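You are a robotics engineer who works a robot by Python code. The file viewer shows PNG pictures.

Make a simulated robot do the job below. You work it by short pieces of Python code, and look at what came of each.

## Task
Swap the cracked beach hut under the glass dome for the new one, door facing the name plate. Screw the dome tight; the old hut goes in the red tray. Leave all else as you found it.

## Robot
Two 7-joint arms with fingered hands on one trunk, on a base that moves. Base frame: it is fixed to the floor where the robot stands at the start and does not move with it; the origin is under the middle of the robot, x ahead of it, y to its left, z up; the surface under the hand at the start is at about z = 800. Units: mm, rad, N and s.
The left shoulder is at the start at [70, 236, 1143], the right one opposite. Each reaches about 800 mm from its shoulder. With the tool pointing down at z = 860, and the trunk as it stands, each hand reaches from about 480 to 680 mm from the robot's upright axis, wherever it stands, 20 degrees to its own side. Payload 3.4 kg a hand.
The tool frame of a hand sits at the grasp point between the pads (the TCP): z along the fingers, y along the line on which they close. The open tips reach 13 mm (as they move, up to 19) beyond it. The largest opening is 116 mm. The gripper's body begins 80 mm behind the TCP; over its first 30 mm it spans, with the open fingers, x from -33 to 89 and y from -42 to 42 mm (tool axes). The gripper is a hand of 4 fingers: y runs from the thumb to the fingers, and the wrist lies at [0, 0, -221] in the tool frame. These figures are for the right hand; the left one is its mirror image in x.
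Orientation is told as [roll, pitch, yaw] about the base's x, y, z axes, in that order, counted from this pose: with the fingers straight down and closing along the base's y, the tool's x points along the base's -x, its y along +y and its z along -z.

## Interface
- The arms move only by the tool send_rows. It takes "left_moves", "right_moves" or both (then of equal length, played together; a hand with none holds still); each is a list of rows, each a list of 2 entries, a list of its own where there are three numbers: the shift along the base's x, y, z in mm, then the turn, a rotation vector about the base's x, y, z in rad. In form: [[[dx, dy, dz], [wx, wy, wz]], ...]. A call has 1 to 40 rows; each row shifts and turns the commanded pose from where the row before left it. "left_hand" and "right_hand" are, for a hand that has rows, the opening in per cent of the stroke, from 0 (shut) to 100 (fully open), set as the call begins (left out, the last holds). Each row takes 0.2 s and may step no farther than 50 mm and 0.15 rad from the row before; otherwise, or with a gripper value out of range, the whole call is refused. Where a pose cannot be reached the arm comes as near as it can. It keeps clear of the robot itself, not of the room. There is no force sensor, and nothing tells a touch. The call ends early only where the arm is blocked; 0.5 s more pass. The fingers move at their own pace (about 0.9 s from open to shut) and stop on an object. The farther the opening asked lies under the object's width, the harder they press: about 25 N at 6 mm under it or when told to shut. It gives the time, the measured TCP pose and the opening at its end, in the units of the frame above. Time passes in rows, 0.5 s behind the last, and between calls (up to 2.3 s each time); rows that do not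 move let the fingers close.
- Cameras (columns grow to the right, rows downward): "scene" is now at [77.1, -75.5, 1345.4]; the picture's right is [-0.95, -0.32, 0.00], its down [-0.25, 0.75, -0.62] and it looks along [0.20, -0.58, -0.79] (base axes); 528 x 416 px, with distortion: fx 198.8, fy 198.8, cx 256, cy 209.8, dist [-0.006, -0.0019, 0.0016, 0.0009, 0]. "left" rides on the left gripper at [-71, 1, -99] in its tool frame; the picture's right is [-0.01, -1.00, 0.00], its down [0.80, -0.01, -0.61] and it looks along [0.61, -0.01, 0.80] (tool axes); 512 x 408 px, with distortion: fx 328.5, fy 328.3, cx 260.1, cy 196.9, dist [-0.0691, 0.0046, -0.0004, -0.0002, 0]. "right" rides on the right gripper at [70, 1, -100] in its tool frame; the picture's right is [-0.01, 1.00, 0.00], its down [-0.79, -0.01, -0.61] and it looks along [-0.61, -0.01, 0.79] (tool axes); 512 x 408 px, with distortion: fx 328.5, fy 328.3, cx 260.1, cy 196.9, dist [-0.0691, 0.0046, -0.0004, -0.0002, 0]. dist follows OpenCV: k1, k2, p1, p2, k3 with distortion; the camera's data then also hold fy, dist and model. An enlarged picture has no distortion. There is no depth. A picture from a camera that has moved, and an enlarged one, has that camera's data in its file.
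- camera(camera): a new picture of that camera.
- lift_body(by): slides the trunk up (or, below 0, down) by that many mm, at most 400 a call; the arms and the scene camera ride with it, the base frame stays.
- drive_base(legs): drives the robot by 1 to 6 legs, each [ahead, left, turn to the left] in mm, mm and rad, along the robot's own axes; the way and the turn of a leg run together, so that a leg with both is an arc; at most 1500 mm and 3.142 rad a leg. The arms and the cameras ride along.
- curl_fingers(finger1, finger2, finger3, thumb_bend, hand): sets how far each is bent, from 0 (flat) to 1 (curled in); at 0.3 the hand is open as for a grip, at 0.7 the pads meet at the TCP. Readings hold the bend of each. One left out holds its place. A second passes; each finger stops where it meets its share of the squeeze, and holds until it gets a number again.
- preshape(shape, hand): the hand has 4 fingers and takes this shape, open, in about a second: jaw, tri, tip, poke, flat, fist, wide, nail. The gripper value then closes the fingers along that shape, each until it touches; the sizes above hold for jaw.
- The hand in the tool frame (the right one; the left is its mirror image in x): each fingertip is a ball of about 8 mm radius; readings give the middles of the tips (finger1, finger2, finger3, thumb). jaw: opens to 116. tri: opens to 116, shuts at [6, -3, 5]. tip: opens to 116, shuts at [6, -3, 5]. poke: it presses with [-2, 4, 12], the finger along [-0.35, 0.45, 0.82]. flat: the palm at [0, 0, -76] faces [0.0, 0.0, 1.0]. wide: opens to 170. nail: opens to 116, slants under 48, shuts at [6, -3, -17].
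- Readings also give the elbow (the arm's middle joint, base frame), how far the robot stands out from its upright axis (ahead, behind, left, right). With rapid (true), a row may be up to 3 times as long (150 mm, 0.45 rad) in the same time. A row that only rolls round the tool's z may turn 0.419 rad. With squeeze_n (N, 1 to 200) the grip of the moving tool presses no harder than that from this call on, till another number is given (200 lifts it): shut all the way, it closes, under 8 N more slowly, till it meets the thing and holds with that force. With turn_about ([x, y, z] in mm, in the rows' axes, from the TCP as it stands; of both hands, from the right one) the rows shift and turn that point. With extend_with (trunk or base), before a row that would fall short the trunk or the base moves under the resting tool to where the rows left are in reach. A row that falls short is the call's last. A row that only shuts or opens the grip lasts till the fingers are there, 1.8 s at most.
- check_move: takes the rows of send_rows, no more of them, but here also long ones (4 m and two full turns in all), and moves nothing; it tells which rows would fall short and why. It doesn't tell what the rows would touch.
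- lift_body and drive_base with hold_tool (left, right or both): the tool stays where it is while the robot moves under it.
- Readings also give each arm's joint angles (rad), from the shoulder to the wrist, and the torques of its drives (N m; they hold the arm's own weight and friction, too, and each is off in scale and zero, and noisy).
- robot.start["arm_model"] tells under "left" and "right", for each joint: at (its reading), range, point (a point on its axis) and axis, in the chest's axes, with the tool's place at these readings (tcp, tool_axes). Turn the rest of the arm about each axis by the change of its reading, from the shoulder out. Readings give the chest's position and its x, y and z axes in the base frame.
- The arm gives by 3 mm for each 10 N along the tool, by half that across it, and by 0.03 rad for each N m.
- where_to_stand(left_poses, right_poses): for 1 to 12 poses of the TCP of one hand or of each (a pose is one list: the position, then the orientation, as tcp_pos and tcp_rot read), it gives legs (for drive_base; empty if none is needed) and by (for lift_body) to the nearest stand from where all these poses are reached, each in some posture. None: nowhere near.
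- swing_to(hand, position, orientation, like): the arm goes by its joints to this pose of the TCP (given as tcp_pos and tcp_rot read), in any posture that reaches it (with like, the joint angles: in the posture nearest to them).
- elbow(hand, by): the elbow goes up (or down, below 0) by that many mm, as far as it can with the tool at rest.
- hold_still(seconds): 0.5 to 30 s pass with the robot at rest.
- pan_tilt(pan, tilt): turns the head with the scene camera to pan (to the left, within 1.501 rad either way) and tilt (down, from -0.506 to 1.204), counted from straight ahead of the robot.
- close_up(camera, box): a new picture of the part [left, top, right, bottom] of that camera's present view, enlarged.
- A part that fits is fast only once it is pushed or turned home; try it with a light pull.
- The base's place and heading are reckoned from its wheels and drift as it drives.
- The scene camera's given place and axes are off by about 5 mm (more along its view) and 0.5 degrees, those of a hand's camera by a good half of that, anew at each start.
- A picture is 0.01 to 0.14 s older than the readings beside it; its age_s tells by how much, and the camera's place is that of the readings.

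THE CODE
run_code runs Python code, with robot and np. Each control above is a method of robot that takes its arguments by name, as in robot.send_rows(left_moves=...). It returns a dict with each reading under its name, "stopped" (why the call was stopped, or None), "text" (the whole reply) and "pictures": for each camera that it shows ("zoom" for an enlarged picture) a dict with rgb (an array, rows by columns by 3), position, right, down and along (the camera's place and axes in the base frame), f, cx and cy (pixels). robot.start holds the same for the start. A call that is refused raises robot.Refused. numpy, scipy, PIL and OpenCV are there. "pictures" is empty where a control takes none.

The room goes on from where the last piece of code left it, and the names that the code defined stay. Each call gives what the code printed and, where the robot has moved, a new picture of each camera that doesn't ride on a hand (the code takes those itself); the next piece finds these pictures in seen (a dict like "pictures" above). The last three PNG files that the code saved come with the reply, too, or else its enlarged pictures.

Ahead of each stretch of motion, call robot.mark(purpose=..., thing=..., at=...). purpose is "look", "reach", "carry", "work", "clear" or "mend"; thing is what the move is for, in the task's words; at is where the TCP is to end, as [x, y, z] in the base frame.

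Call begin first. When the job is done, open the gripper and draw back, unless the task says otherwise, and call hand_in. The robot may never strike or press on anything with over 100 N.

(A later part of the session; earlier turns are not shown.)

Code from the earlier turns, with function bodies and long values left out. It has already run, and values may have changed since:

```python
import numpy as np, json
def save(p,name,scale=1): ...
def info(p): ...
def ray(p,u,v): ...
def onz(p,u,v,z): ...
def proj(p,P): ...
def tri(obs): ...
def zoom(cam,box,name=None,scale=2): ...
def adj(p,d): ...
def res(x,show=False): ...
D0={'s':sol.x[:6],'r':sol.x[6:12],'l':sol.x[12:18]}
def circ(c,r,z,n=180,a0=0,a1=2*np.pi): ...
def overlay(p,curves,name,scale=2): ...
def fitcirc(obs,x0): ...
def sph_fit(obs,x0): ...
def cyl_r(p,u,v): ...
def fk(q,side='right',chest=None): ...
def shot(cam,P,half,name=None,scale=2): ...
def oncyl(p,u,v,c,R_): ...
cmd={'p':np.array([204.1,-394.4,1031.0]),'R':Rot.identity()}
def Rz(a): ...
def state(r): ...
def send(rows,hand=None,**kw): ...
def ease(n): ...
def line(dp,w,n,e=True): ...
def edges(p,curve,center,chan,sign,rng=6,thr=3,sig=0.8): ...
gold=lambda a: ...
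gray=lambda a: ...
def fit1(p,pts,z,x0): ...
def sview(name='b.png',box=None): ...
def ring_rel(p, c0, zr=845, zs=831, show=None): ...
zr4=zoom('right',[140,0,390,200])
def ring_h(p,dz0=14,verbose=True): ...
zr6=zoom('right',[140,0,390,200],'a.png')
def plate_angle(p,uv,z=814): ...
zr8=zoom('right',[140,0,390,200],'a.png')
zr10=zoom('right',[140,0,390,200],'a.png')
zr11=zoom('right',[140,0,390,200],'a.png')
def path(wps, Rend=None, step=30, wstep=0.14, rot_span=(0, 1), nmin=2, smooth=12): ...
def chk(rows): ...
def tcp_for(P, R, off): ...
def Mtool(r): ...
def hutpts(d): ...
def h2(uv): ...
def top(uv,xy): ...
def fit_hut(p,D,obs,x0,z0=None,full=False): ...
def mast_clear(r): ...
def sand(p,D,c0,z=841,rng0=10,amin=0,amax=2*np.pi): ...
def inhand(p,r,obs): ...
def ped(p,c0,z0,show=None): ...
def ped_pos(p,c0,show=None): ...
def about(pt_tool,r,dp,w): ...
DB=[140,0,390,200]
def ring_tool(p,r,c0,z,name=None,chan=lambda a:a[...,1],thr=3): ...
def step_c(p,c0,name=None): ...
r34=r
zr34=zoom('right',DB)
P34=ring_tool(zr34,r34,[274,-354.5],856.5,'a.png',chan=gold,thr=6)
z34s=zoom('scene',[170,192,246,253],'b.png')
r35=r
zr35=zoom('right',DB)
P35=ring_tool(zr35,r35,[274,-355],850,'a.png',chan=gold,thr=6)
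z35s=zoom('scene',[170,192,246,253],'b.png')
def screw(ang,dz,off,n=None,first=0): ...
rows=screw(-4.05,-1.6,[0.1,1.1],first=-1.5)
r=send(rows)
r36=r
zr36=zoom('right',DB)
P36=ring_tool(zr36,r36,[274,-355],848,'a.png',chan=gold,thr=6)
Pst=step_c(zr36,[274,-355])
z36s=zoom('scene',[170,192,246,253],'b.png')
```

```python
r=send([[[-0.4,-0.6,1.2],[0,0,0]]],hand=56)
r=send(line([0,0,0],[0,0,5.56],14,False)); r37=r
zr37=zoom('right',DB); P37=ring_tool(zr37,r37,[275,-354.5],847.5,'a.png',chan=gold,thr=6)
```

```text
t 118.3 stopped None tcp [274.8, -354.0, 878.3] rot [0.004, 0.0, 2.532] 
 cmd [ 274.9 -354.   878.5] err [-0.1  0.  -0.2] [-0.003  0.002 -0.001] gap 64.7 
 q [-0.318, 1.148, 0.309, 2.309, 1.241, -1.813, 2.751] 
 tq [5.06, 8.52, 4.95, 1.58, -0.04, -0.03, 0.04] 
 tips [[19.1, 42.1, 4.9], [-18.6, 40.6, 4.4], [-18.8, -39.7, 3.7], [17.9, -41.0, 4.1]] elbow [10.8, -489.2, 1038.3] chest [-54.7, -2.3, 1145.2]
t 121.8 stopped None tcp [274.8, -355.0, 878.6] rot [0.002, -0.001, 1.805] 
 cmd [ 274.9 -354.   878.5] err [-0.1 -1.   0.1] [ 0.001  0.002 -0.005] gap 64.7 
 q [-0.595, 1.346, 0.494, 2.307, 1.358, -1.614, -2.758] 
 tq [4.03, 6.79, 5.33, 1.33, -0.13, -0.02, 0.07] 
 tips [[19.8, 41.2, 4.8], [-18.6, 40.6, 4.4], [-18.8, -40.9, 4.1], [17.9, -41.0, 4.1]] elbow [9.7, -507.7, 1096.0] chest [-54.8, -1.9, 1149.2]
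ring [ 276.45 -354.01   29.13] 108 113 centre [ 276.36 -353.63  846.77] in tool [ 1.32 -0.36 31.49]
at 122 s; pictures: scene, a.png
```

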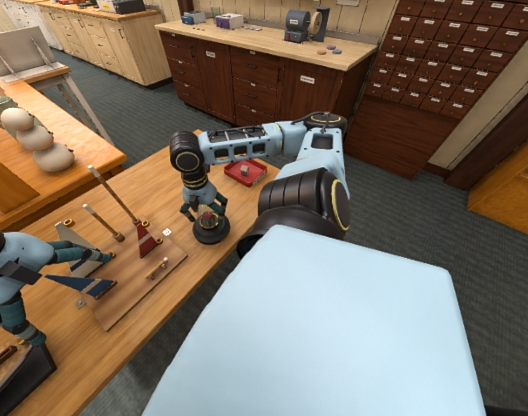

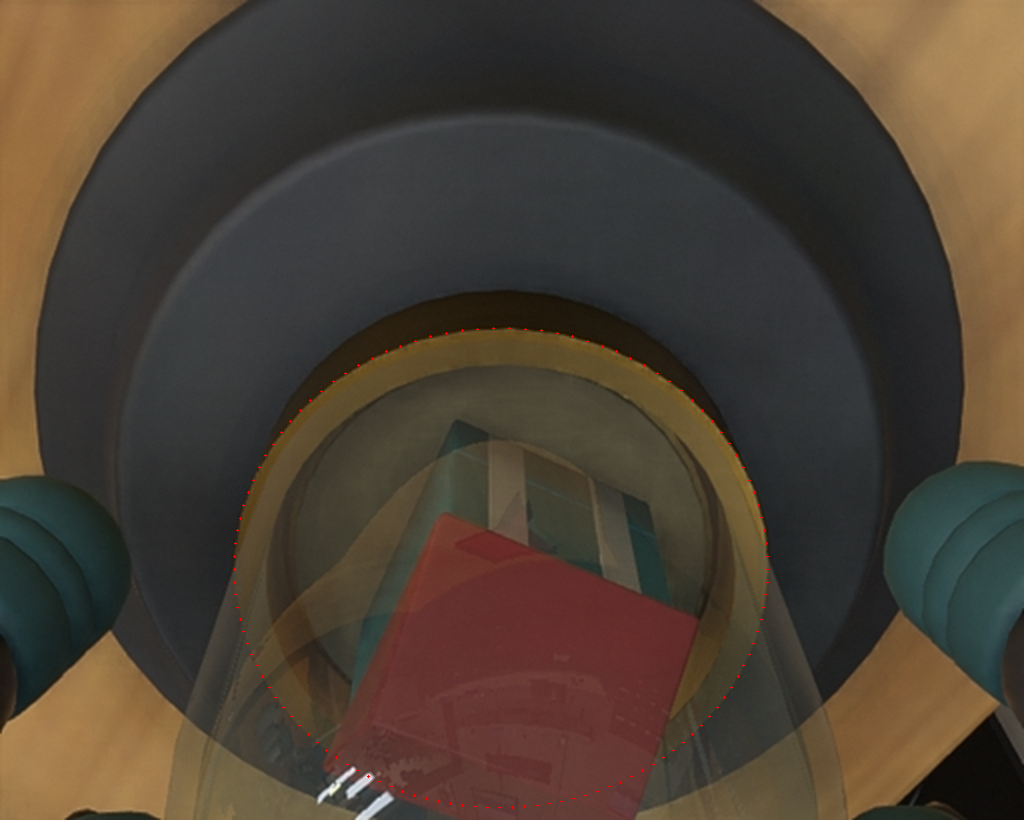

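```python
r=send([[[0.9,-0.7,0],[0,0,0]],[[0,0,0],[0,0,0]]],hand=0,squeeze_n=22)
r=send(screw(-5.55,-2.15,[0.4,0.6],first=-1.5)); r38=r
zr38=zoom('right',DB); P38=ring_tool(zr38,r38,[275,-354.5],845.5,'a.png',chan=gold,thr=6); Pst=step_c(zr38,[274,-355]); print('step - ring',Pst-P38[0])
z38s=zoom('scene',[170,192,246,253],'b.png'); ring_h(z38s,14.5)
```

```text
t 122.8 stopped None tcp [274.6, -353.6, 877.6] rot [0.002, -0.001, 1.805] 
 cmd [ 275.8 -354.7  878.5] err [-1.2  1.1 -0.9] [ 0.001  0.002 -0.005] gap 45.5 
 q [-0.593, 1.351, 0.489, 2.304, 1.358, -1.609, -2.756] 
 tq [4.23, 6.89, 5.52, 1.31, -0.18, 0.06, 0.07] 
 tips [[19.6, 31.3, 4.7], [-19.0, 31.5, 5.3], [-18.4, -30.1, 4.9], [18.0, -31.2, 5.3]] elbow [12.7, -506.4, 1096.5] chest [-54.7, -1.9, 1149.2]
t 131.1 stopped None tcp [275.2, -353.8, 875.2] rot [0.003, 0.0, 2.541] 
 cmd [ 275.3 -354.5  874.9] err [-0.1  0.7  0.3] [-0.002  0.002 -0.002] gap 41.7 
 q [-0.361, 1.187, 0.318, 2.3, 1.255, -1.761, 2.745] 
 tq [2.84, 7.15, 3.41, 0.3, -0.61, -0.45, 0.14] 
 tips [[18.6, 28.2, 3.2], [-19.5, 27.5, 3.6], [-19.0, -27.0, 5.1], [18.4, -27.8, 3.2]] elbow [5.0, -491.1, 1051.2] chest [-55.0, -1.5, 1147.6]
ring [ 276.19 -352.96   29.2 ] 92 93 centre [ 275.99 -352.82  845.06] in tool [ 1.1   0.62 29.63]
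step [ 273.58 -354.76   45.12] 11 24 centre [ 273.62 -354.78  831.08]
step - ring [ -2.37750983  -1.96029713 -13.98266156]
step [ 274.53 -355.76   45.27] 73 ring [ 274.75 -356.     29.47] 69 height over step 14.92 side 0.01
at 131 s; pictures: scene, a.png, b.png
```

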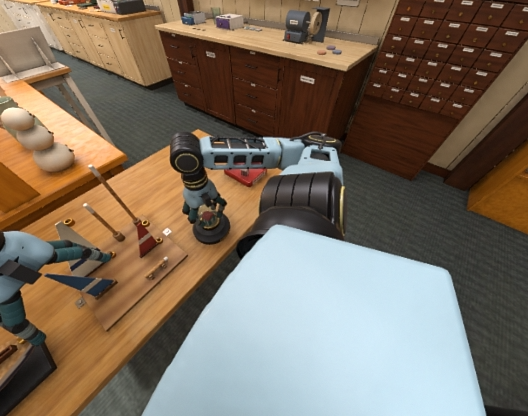

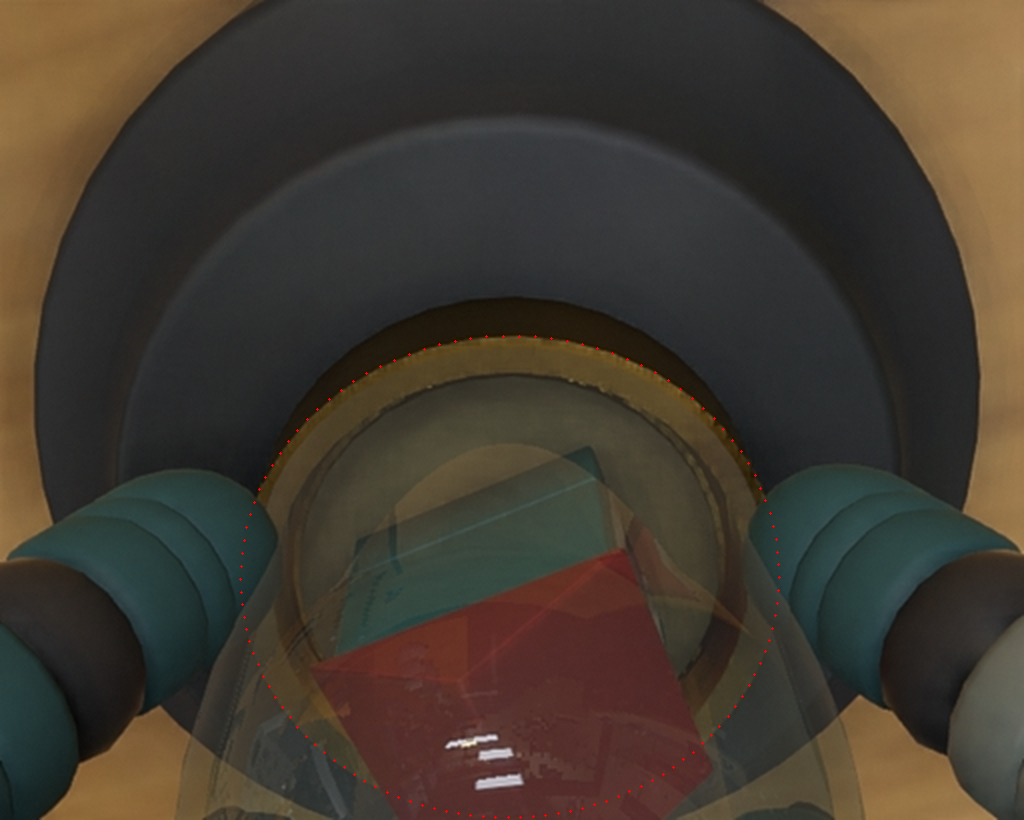

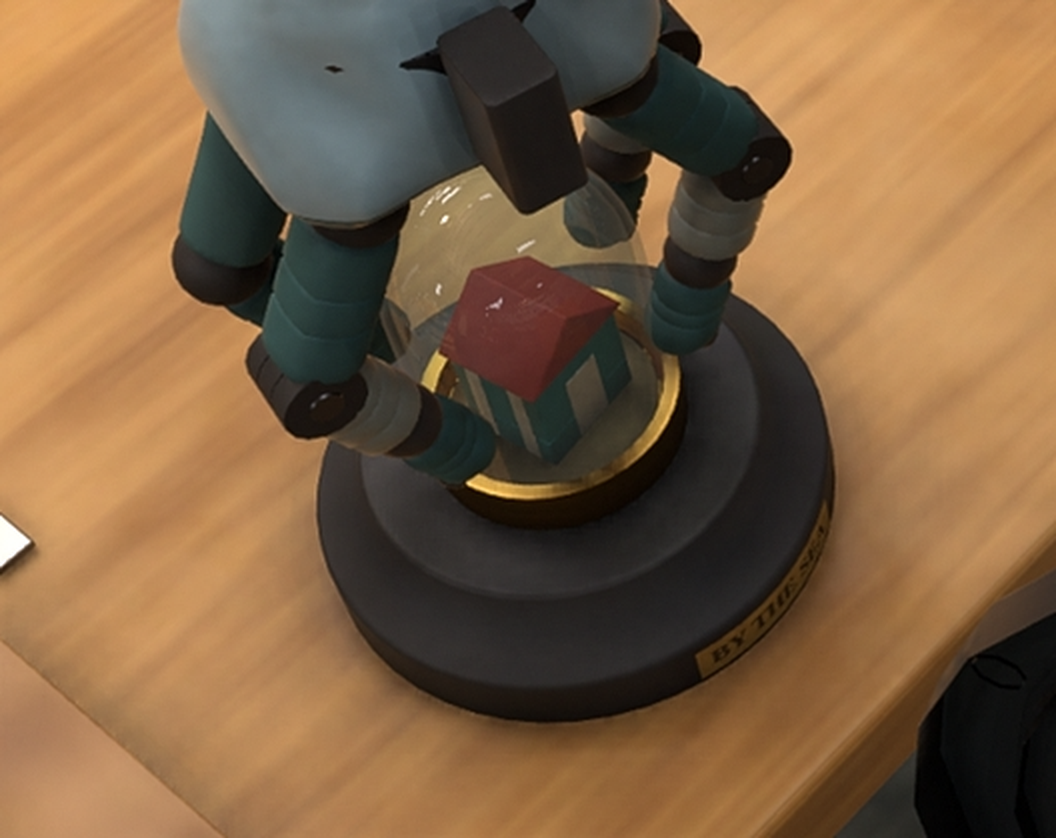

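```python
def hmeas(p,z):
    q=adj(p,D0['r']); o=np.array(q['position']); y=np.r_[275.5,-353,29.2]
    for it in range(4):
        pts=edges(q,circ(y[:2],y[2],z,240),np.r_[y[:2],z],gold,-1,rng=[14,6,3,2][it],thr=6); y,g=fit1(q,pts,z,y)
    res=[]
    for R_,zz,ch,sg,thr in ((45.1,831,gray,-1,1.0),(59,816,gold,1,6)):
        x=np.r_[y[:2],R_]
        for it in range(4):
            pts=edges(q,circ(x[:2],x[2],zz,300),np.r_[x[:2],zz],ch,sg,rng=[8,4,2.5,2][it],thr=thr); x,f=fit1(q,pts,zz,x)
        # scale to the known radius, then intersect the ring-centre ray with that axis
        P=o+(np.r_[x[:2],zz]-o)*R_/x[2]; d=np.r_[y[:2],z]-o; t=np.dot(P[:2]-o[:2],d[:2])/np.dot(d[:2],d[:2]); 
        res+=[(o+t*d)[2]-P[2]-(831-zz),(o+d*29.2/y[2])[2]-P[2]-(831-zz)]
    return np.round(res,2)
for nm,p,z in (('0.27',zr4,844.6),('5.6',zr8,846.7),('11.3',zr11,848.8),('36',zr36,847.3),('38',zr38,845.3),('5.79',zr6,847),('11.3',zr10,849),('37',zr37,847.3)): print(nm,hmeas(p,z))
```

```text
0.27 [14.31 13.88 14.76 14.17]
5.6 [16.05 15.63 16.53 15.95]
11.3 [17.64 17.3  18.33 17.7 ]
36 [16.78 16.23 17.73 16.77]
38 [15.14 14.82 15.7  15.15]
5.79 [15.2  15.33 15.91 15.73]
11.3 [16.88 17.   18.74 18.06]
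37 [16.3  16.45 17.5  17.04]
at 131 s; pictures: none, as the robot has not moved
```

```python
r=send([[[0.2,-0.4,1.2],[0,0,0]]],hand=56)
r=send(line([0,0,0],[0,0,3.9],10,False))
zr39=zoom('right',DB); P39=ring_tool(zr39,r,[275,-354.5],845.3,chan=gold,thr=6)
off=P39[1][:2]; d=Mtool(r)@np.r_[(off-[0.6,0.6])*0.8,0]; d[2]=0; print(d)
if np.linalg.norm(d)>0.7: r=send([[d,[0,0,0]]])
r=send([[[0,0,0],[0,0,0]]]*2,hand=0,squeeze_n=25)
r=send(screw(-2.8,-0.9-2.0,[0.7,0.6],first=-2.0)); r40=r
zr40=zoom('right',DB,'a.png'); print(hmeas(zr40,844.6))
z40s=zoom('scene',[170,192,246,253],'b.png'); ring_h(z40s,14)
```

```text
t 132.0 stopped None tcp [275.7, -354.7, 872.9] rot [0.003, -0.002, 2.541] 
 cmd [ 275.5 -354.9  876.1] err [ 0.2  0.2 -3.2] [-0.001  0.003 -0.002] gap 63.2 
 q [-0.363, 1.185, 0.316, 2.299, 1.251, -1.759, 2.744] 
 tq [4.58, 8.06, 4.83, 1.9, -0.04, 0.01, 0.13] 
 tips [[17.9, 39.5, 3.3], [-18.8, 40.3, 4.3], [-18.7, -39.9, 4.5], [17.6, -41.2, 3.8]] elbow [4.8, -490.8, 1048.8] chest [-54.8, -1.9, 1146.6]
t 134.7 stopped None tcp [275.8, -355.2, 874.9] rot [0.006, 0.002, 0.154] 
 cmd [ 275.5 -354.9  876.1] err [ 0.3 -0.3 -1.2] [ 0.006  0.003 -0.006] gap 65.2 
 q [-0.59, 1.335, 0.492, 2.306, 1.356, -1.62, -1.114] 
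 tq [4.14, 7.77, 5.05, 1.23, -0.08, -0.06, 0.04] 
 tips [[18.6, 41.0, 4.3], [-18.9, 41.1, 4.3], [-19.1, -40.7, 4.6], [19.3, -39.8, 4.5]] elbow [9.5, -503.9, 1088.9] chest [-55.5, -1.6, 1145.4]
ring [ 275.5  -355.84   29.33] 153 154 centre [ 275.43 -355.85  845.43] in tool [ 0.3   0.06 29.31]
[ 0.30604093 -0.39161182  0.        ]
t 136.4 stopped None tcp [275.1, -355.3, 872.3] rot [0.008, -0.001, 0.154] 
 cmd [ 275.5 -354.9  876.1] err [-0.4 -0.4 -3.8] [ 0.008  0.    -0.006] gap 39.2 
 q [-0.59, 1.332, 0.492, 2.306, 1.354, -1.618, -1.114] 
 tq [4.55, 7.05, 5.84, 1.57, -0.08, -0.06, 0.11] 
 tips [[19.1, 27.5, 4.6], [-18.6, 27.2, 3.8], [-18.6, -27.2, 4.2], [18.6, -26.1, 4.3]] elbow [9.5, -503.9, 1088.9] chest [-55.4, -2.0, 1145.3]
t 140.8 stopped None tcp [274.4, -354.5, 872.6] rot [0.007, 0.002, -2.635] 
 cmd [ 273.9 -354.3  871.2] err [ 0.5 -0.2  1.4] [-0.005 -0.005  0.005] gap 39.5 
 q [-0.44, 1.237, 0.365, 2.309, 1.274, -1.7, 1.656] 
 tq [0.58, 6.06, 1.9, 0.84, 0.58, -0.55, 0.29] 
 tips [[19.5, 26.9, 3.5], [-18.6, 27.2, 3.8], [-18.6, -27.2, 4.2], [18.6, -26.1, 4.3]] elbow [4.6, -498.2, 1062.0] chest [-54.6, -1.5, 1146.0]
[16.68 18.61 16.58 17.48]
step [ 274.51 -355.83   45.23] 82 ring [ 274.53 -355.86   29.52] 62 height over step 14.04 side 0.01
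at 141 s; pictures: scene, a.png, b.png
```

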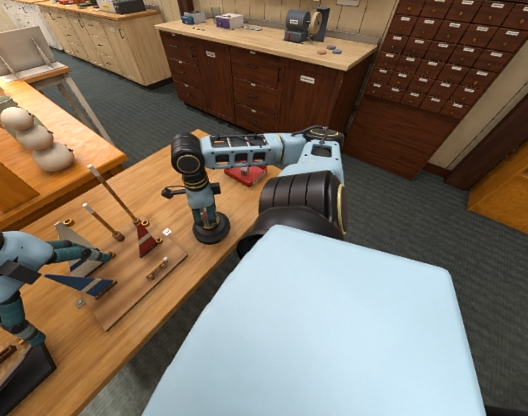

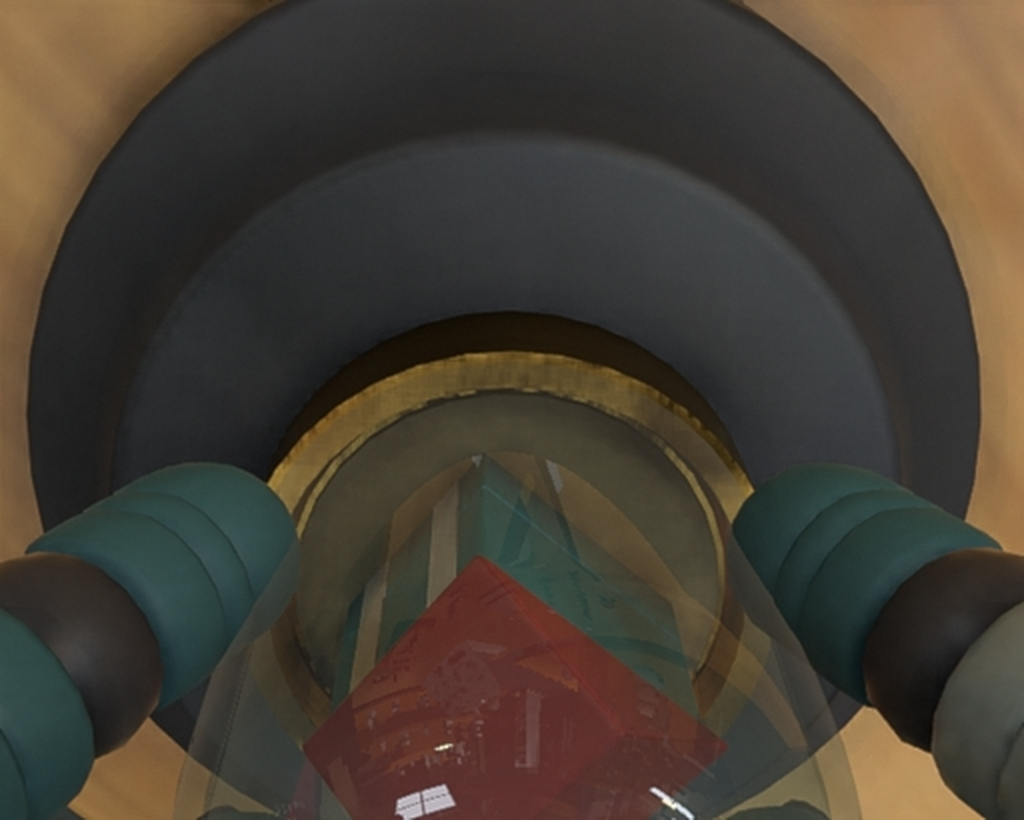

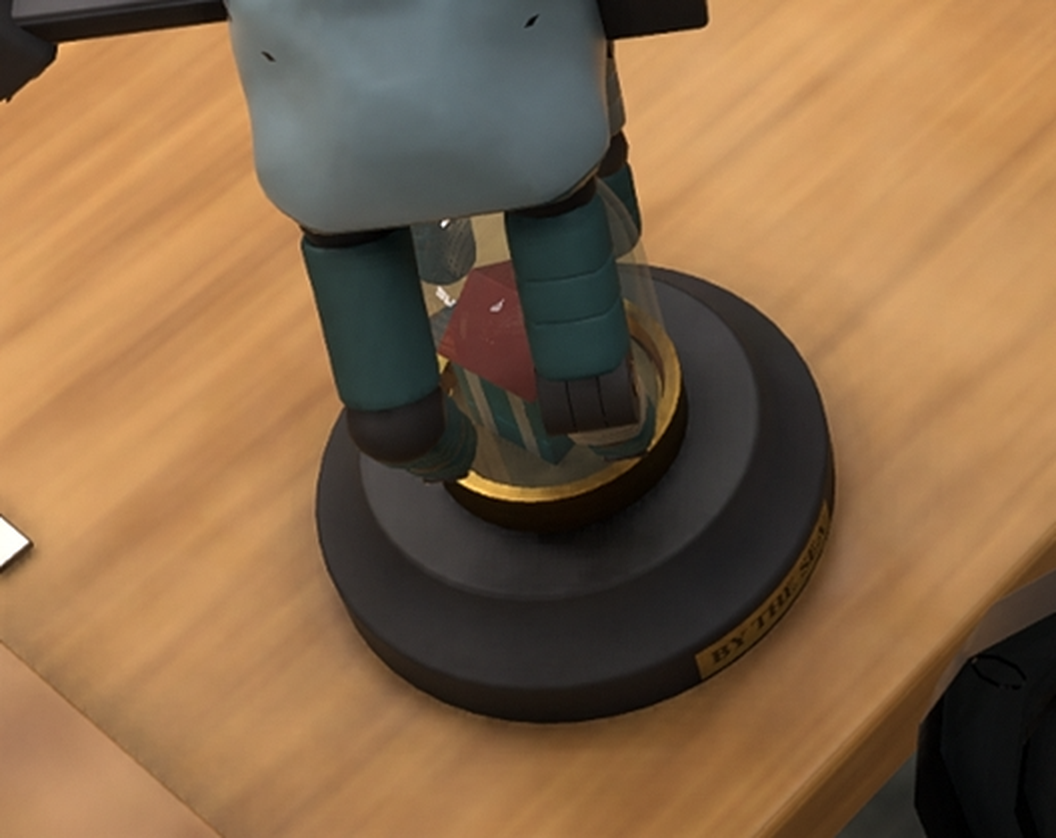

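```python
r=send(screw(-0.28,-0.8,[0.3,0.5],n=3))
z41s=zoom('scene',[170,192,246,253],'b.png'); ring_h(z41s,14)
```

```text
t 142.3 stopped None tcp [273.7, -353.2, 871.7] rot [0.007, 0.003, -2.896] 
 cmd [ 274.  -354.1  870.4] err [-0.3  0.9  1.3] [-0.006 -0.005  0.024] gap 39.7 
 q [-0.429, 1.23, 0.356, 2.309, 1.269, -1.707, 1.916] 
 tq [0.07, 5.32, 1.47, 0.54, 0.43, -0.44, 0.98] 
 tips [[19.5, 26.9, 3.5], [-18.5, 28.2, 4.1], [-18.6, -27.2, 4.2], [18.6, -26.1, 4.3]] elbow [2.8, -499.5, 1063.4] chest [-55.1, -1.3, 1145.8]
step [ 273.81 -355.45   45.24] 85 ring [ 273.63 -355.35   29.43] 91 height over step 13.75 side 0.07
at 142 s; pictures: scene, b.png
```

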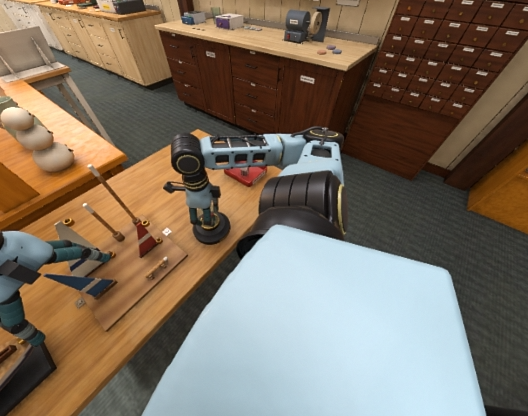

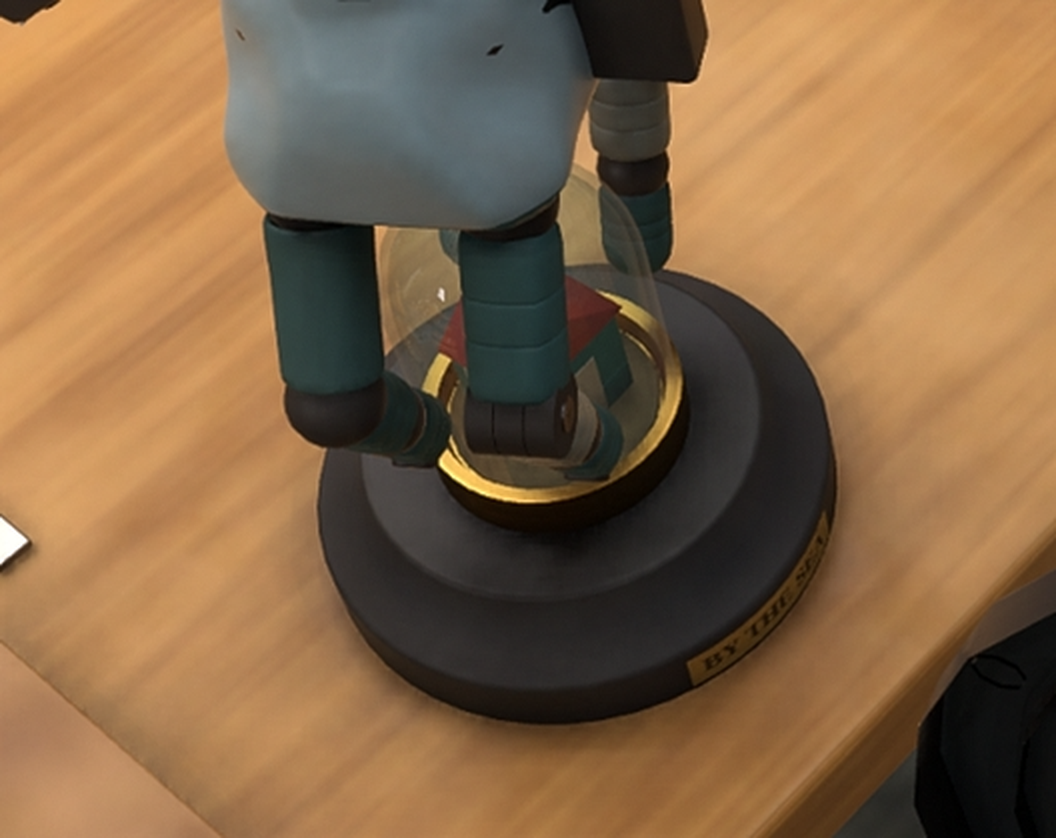

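```python
print(plate_angle(z40s,(697,654)),plate_angle(z41s,(688,662)))
r=send(screw(-0.07,0,[0.3,0.5],n=2))
z42s=zoom('scene',[170,192,246,253],'b.png'); ring_h(z42s,14)
```

```text
(np.float64(143.5), np.float64(60.9), array([ 274.5, -355.8,   45.2])) (np.float64(140.9), np.float64(61.2), array([ 273.8, -355.4,   45.2]))
t 143.3 stopped None tcp [272.3, -354.0, 871.9] rot [0.003, 0.005, -2.967] 
 cmd [ 274.  -354.1  870.4] err [-1.7  0.1  1.5] [-0.002 -0.005  0.023] gap 39.4 
 q [-0.428, 1.218, 0.358, 2.313, 1.264, -1.714, 1.983] 
 tq [2.04, 6.48, 2.27, 0.2, 0.2, 0.1, 0.98] 
 tips [[19.5, 26.9, 3.5], [-18.5, 28.2, 4.1], [-18.6, -27.2, 4.2], [18.6, -26.1, 4.3]] elbow [3.6, -494.5, 1059.0] chest [-54.8, -1.6, 1145.9]
step [ 273.16 -355.08   45.69] 90 ring [ 272.71 -355.37   29.48] 97 height over step 13.9 side 0.53
at 143 s; pictures: scene, b.png
```

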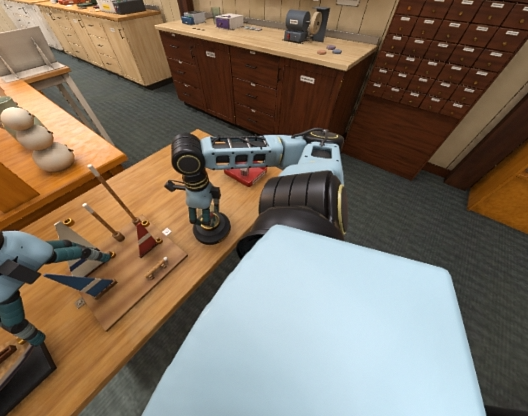

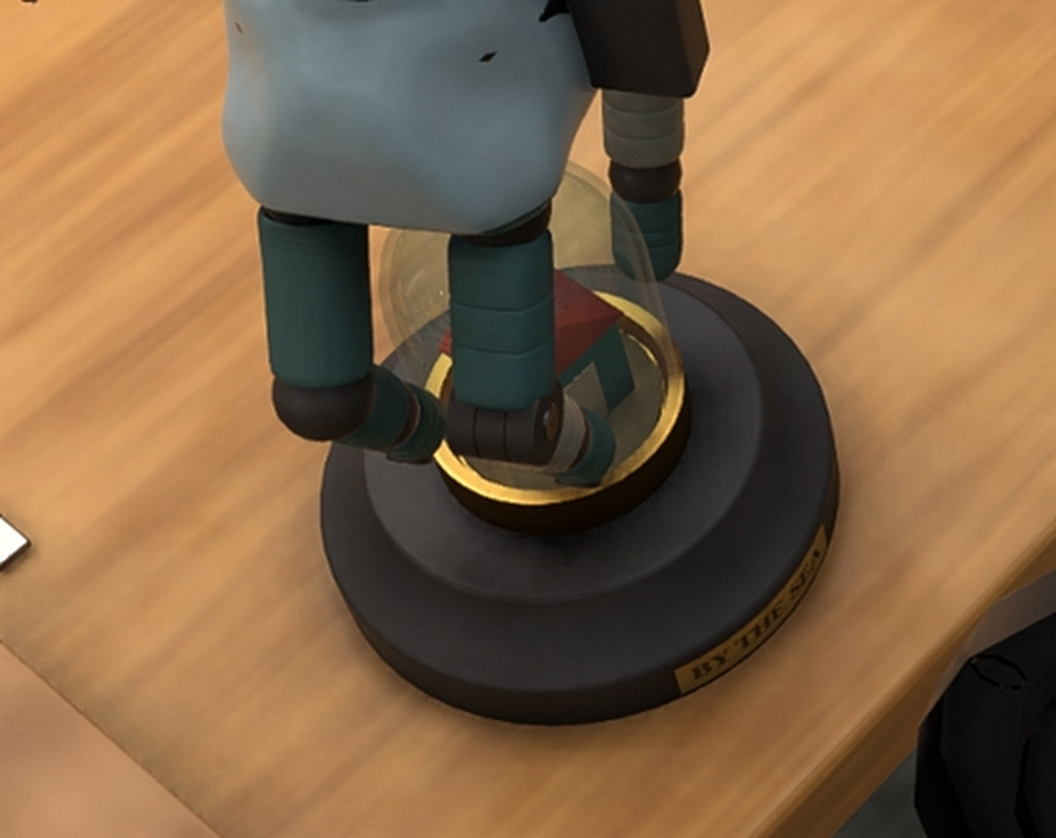

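```python
print(plate_angle(z42s,(676,671)))
robot.mark(purpose="clear",thing="glass dome",at=[285,-430,1010])
r=send([[[0,0,1.5],[0,0,0]],[[0,0,0],[0,0,0]]],hand=100)
rows=path([[274,-354.5,960],[290,-440,1015]],step=34,smooth=10); chk(rows)
r=send(rows)
z43s=zoom('scene',[172,194,248,255],'b.png'); ring_h(z43s,14)
z43a=zoom('scene',[20,130,290,345],'a.png'); z43h=zoom('scene',[194,205,226,235],'c.png')
```

```text
(np.float64(138.0), np.float64(61.3), array([ 273.2, -355.1,   45.7]))
t 144.4 stopped None tcp [273.4, -352.8, 869.2] rot [0.001, 0.003, -2.99] 
 cmd [ 274.  -354.1  871.9] err [-0.6  1.3 -2.7] [-0.001 -0.003 -0.   ] gap 110.7 
 q [-0.429, 1.213, 0.354, 2.313, 1.258, -1.714, 2.004] 
 tq [4.47, 7.35, 4.97, 1.49, -0.09, 0.03, 0.11] 
 tips [[18.5, 60.9, 4.9], [-18.9, 61.8, 6.0], [-19.4, -60.3, 5.1], [18.3, -63.1, 4.9]] elbow [4.7, -494.1, 1053.6] chest [-54.6, -2.0, 1147.0]
9 every row is in reach
t 146.9 stopped None tcp [290.7, -439.3, 1012.1] rot [0.001, 0.003, -2.99] 
 cmd [ 290. -440. 1015.] err [ 0.7  0.7 -2.9] [-0.001 -0.003 -0.   ] gap 115.4 
 q [-0.356, 1.353, 0.773, 2.049, 1.566, -2.021, 1.782] 
 tq [4.6, 10.0, 5.05, 0.55, -0.13, 0.08, 0.12] 
 tips [[19.3, 66.0, 3.9], [-18.7, 66.3, 5.0], [-19.1, -66.5, 4.0], [17.7, -65.8, 5.2]] elbow [20.6, -505.9, 1099.8] chest [-54.1, -3.1, 1143.7]
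step [ 273.18 -355.78   45.19] 118 ring [ 272.79 -355.46   29.48] 146 height over step 13.34 side 0.08
at 147 s; pictures: scene, b.png, a.png, c.png
```

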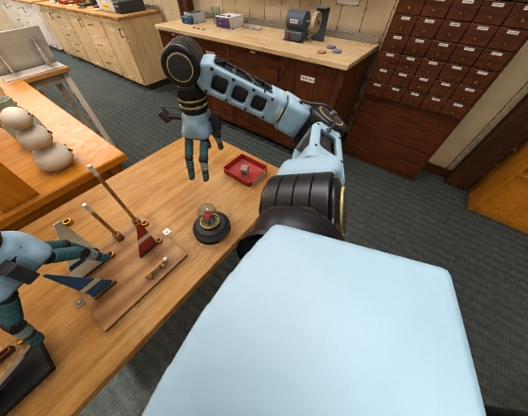

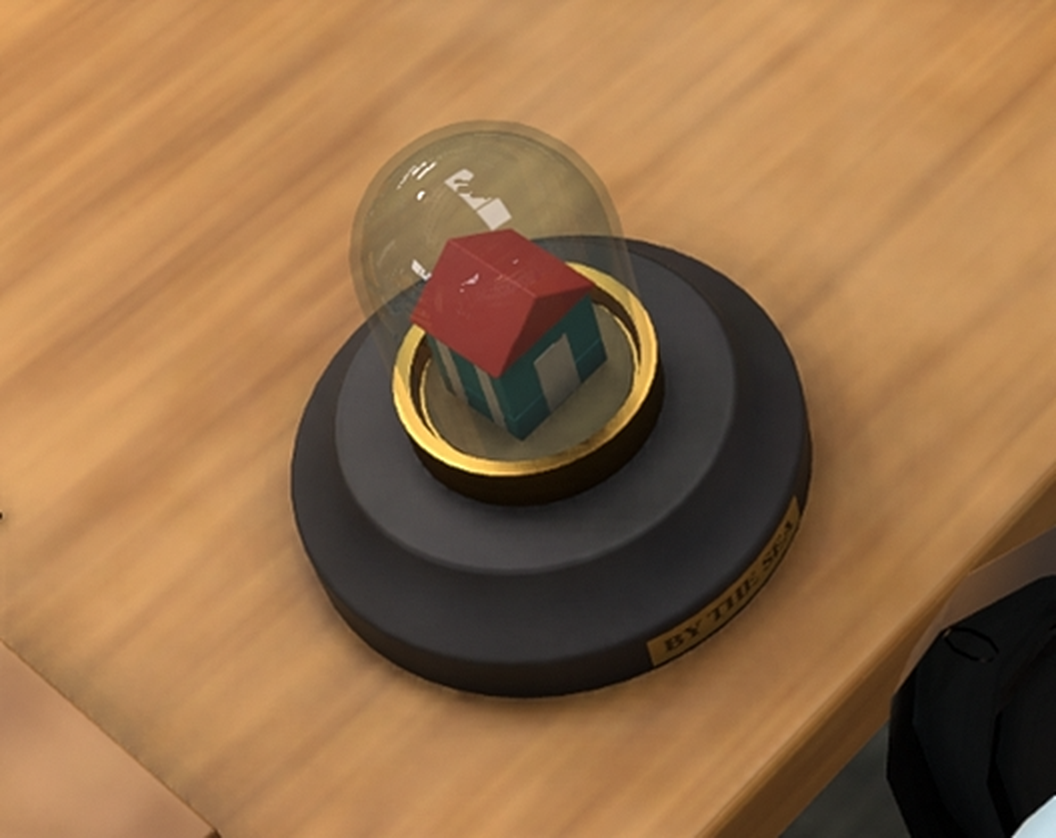

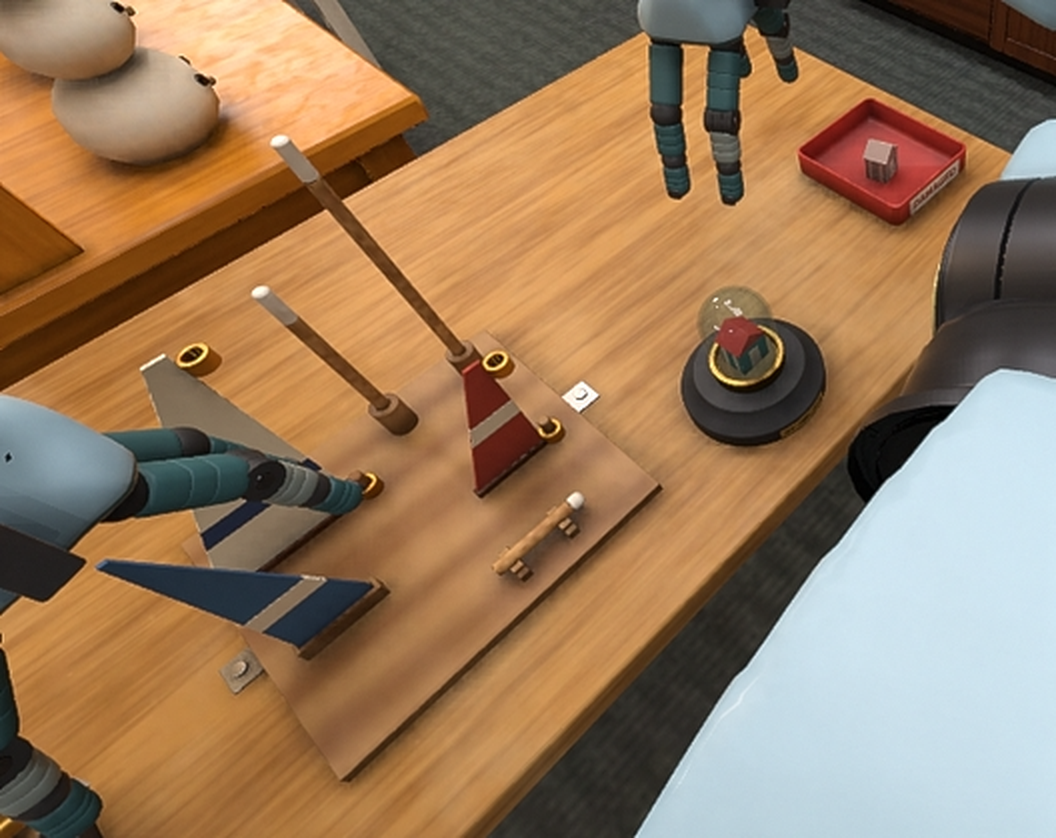

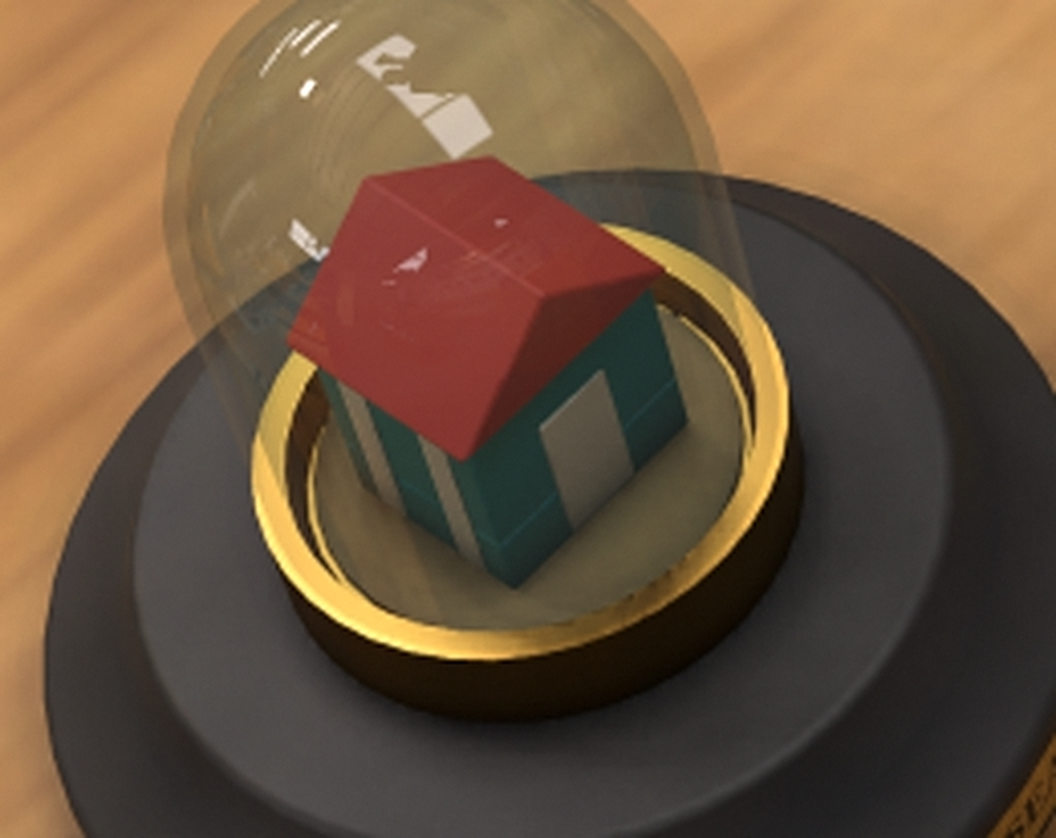

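Request:
hand_in()

```text
Handed in.
```

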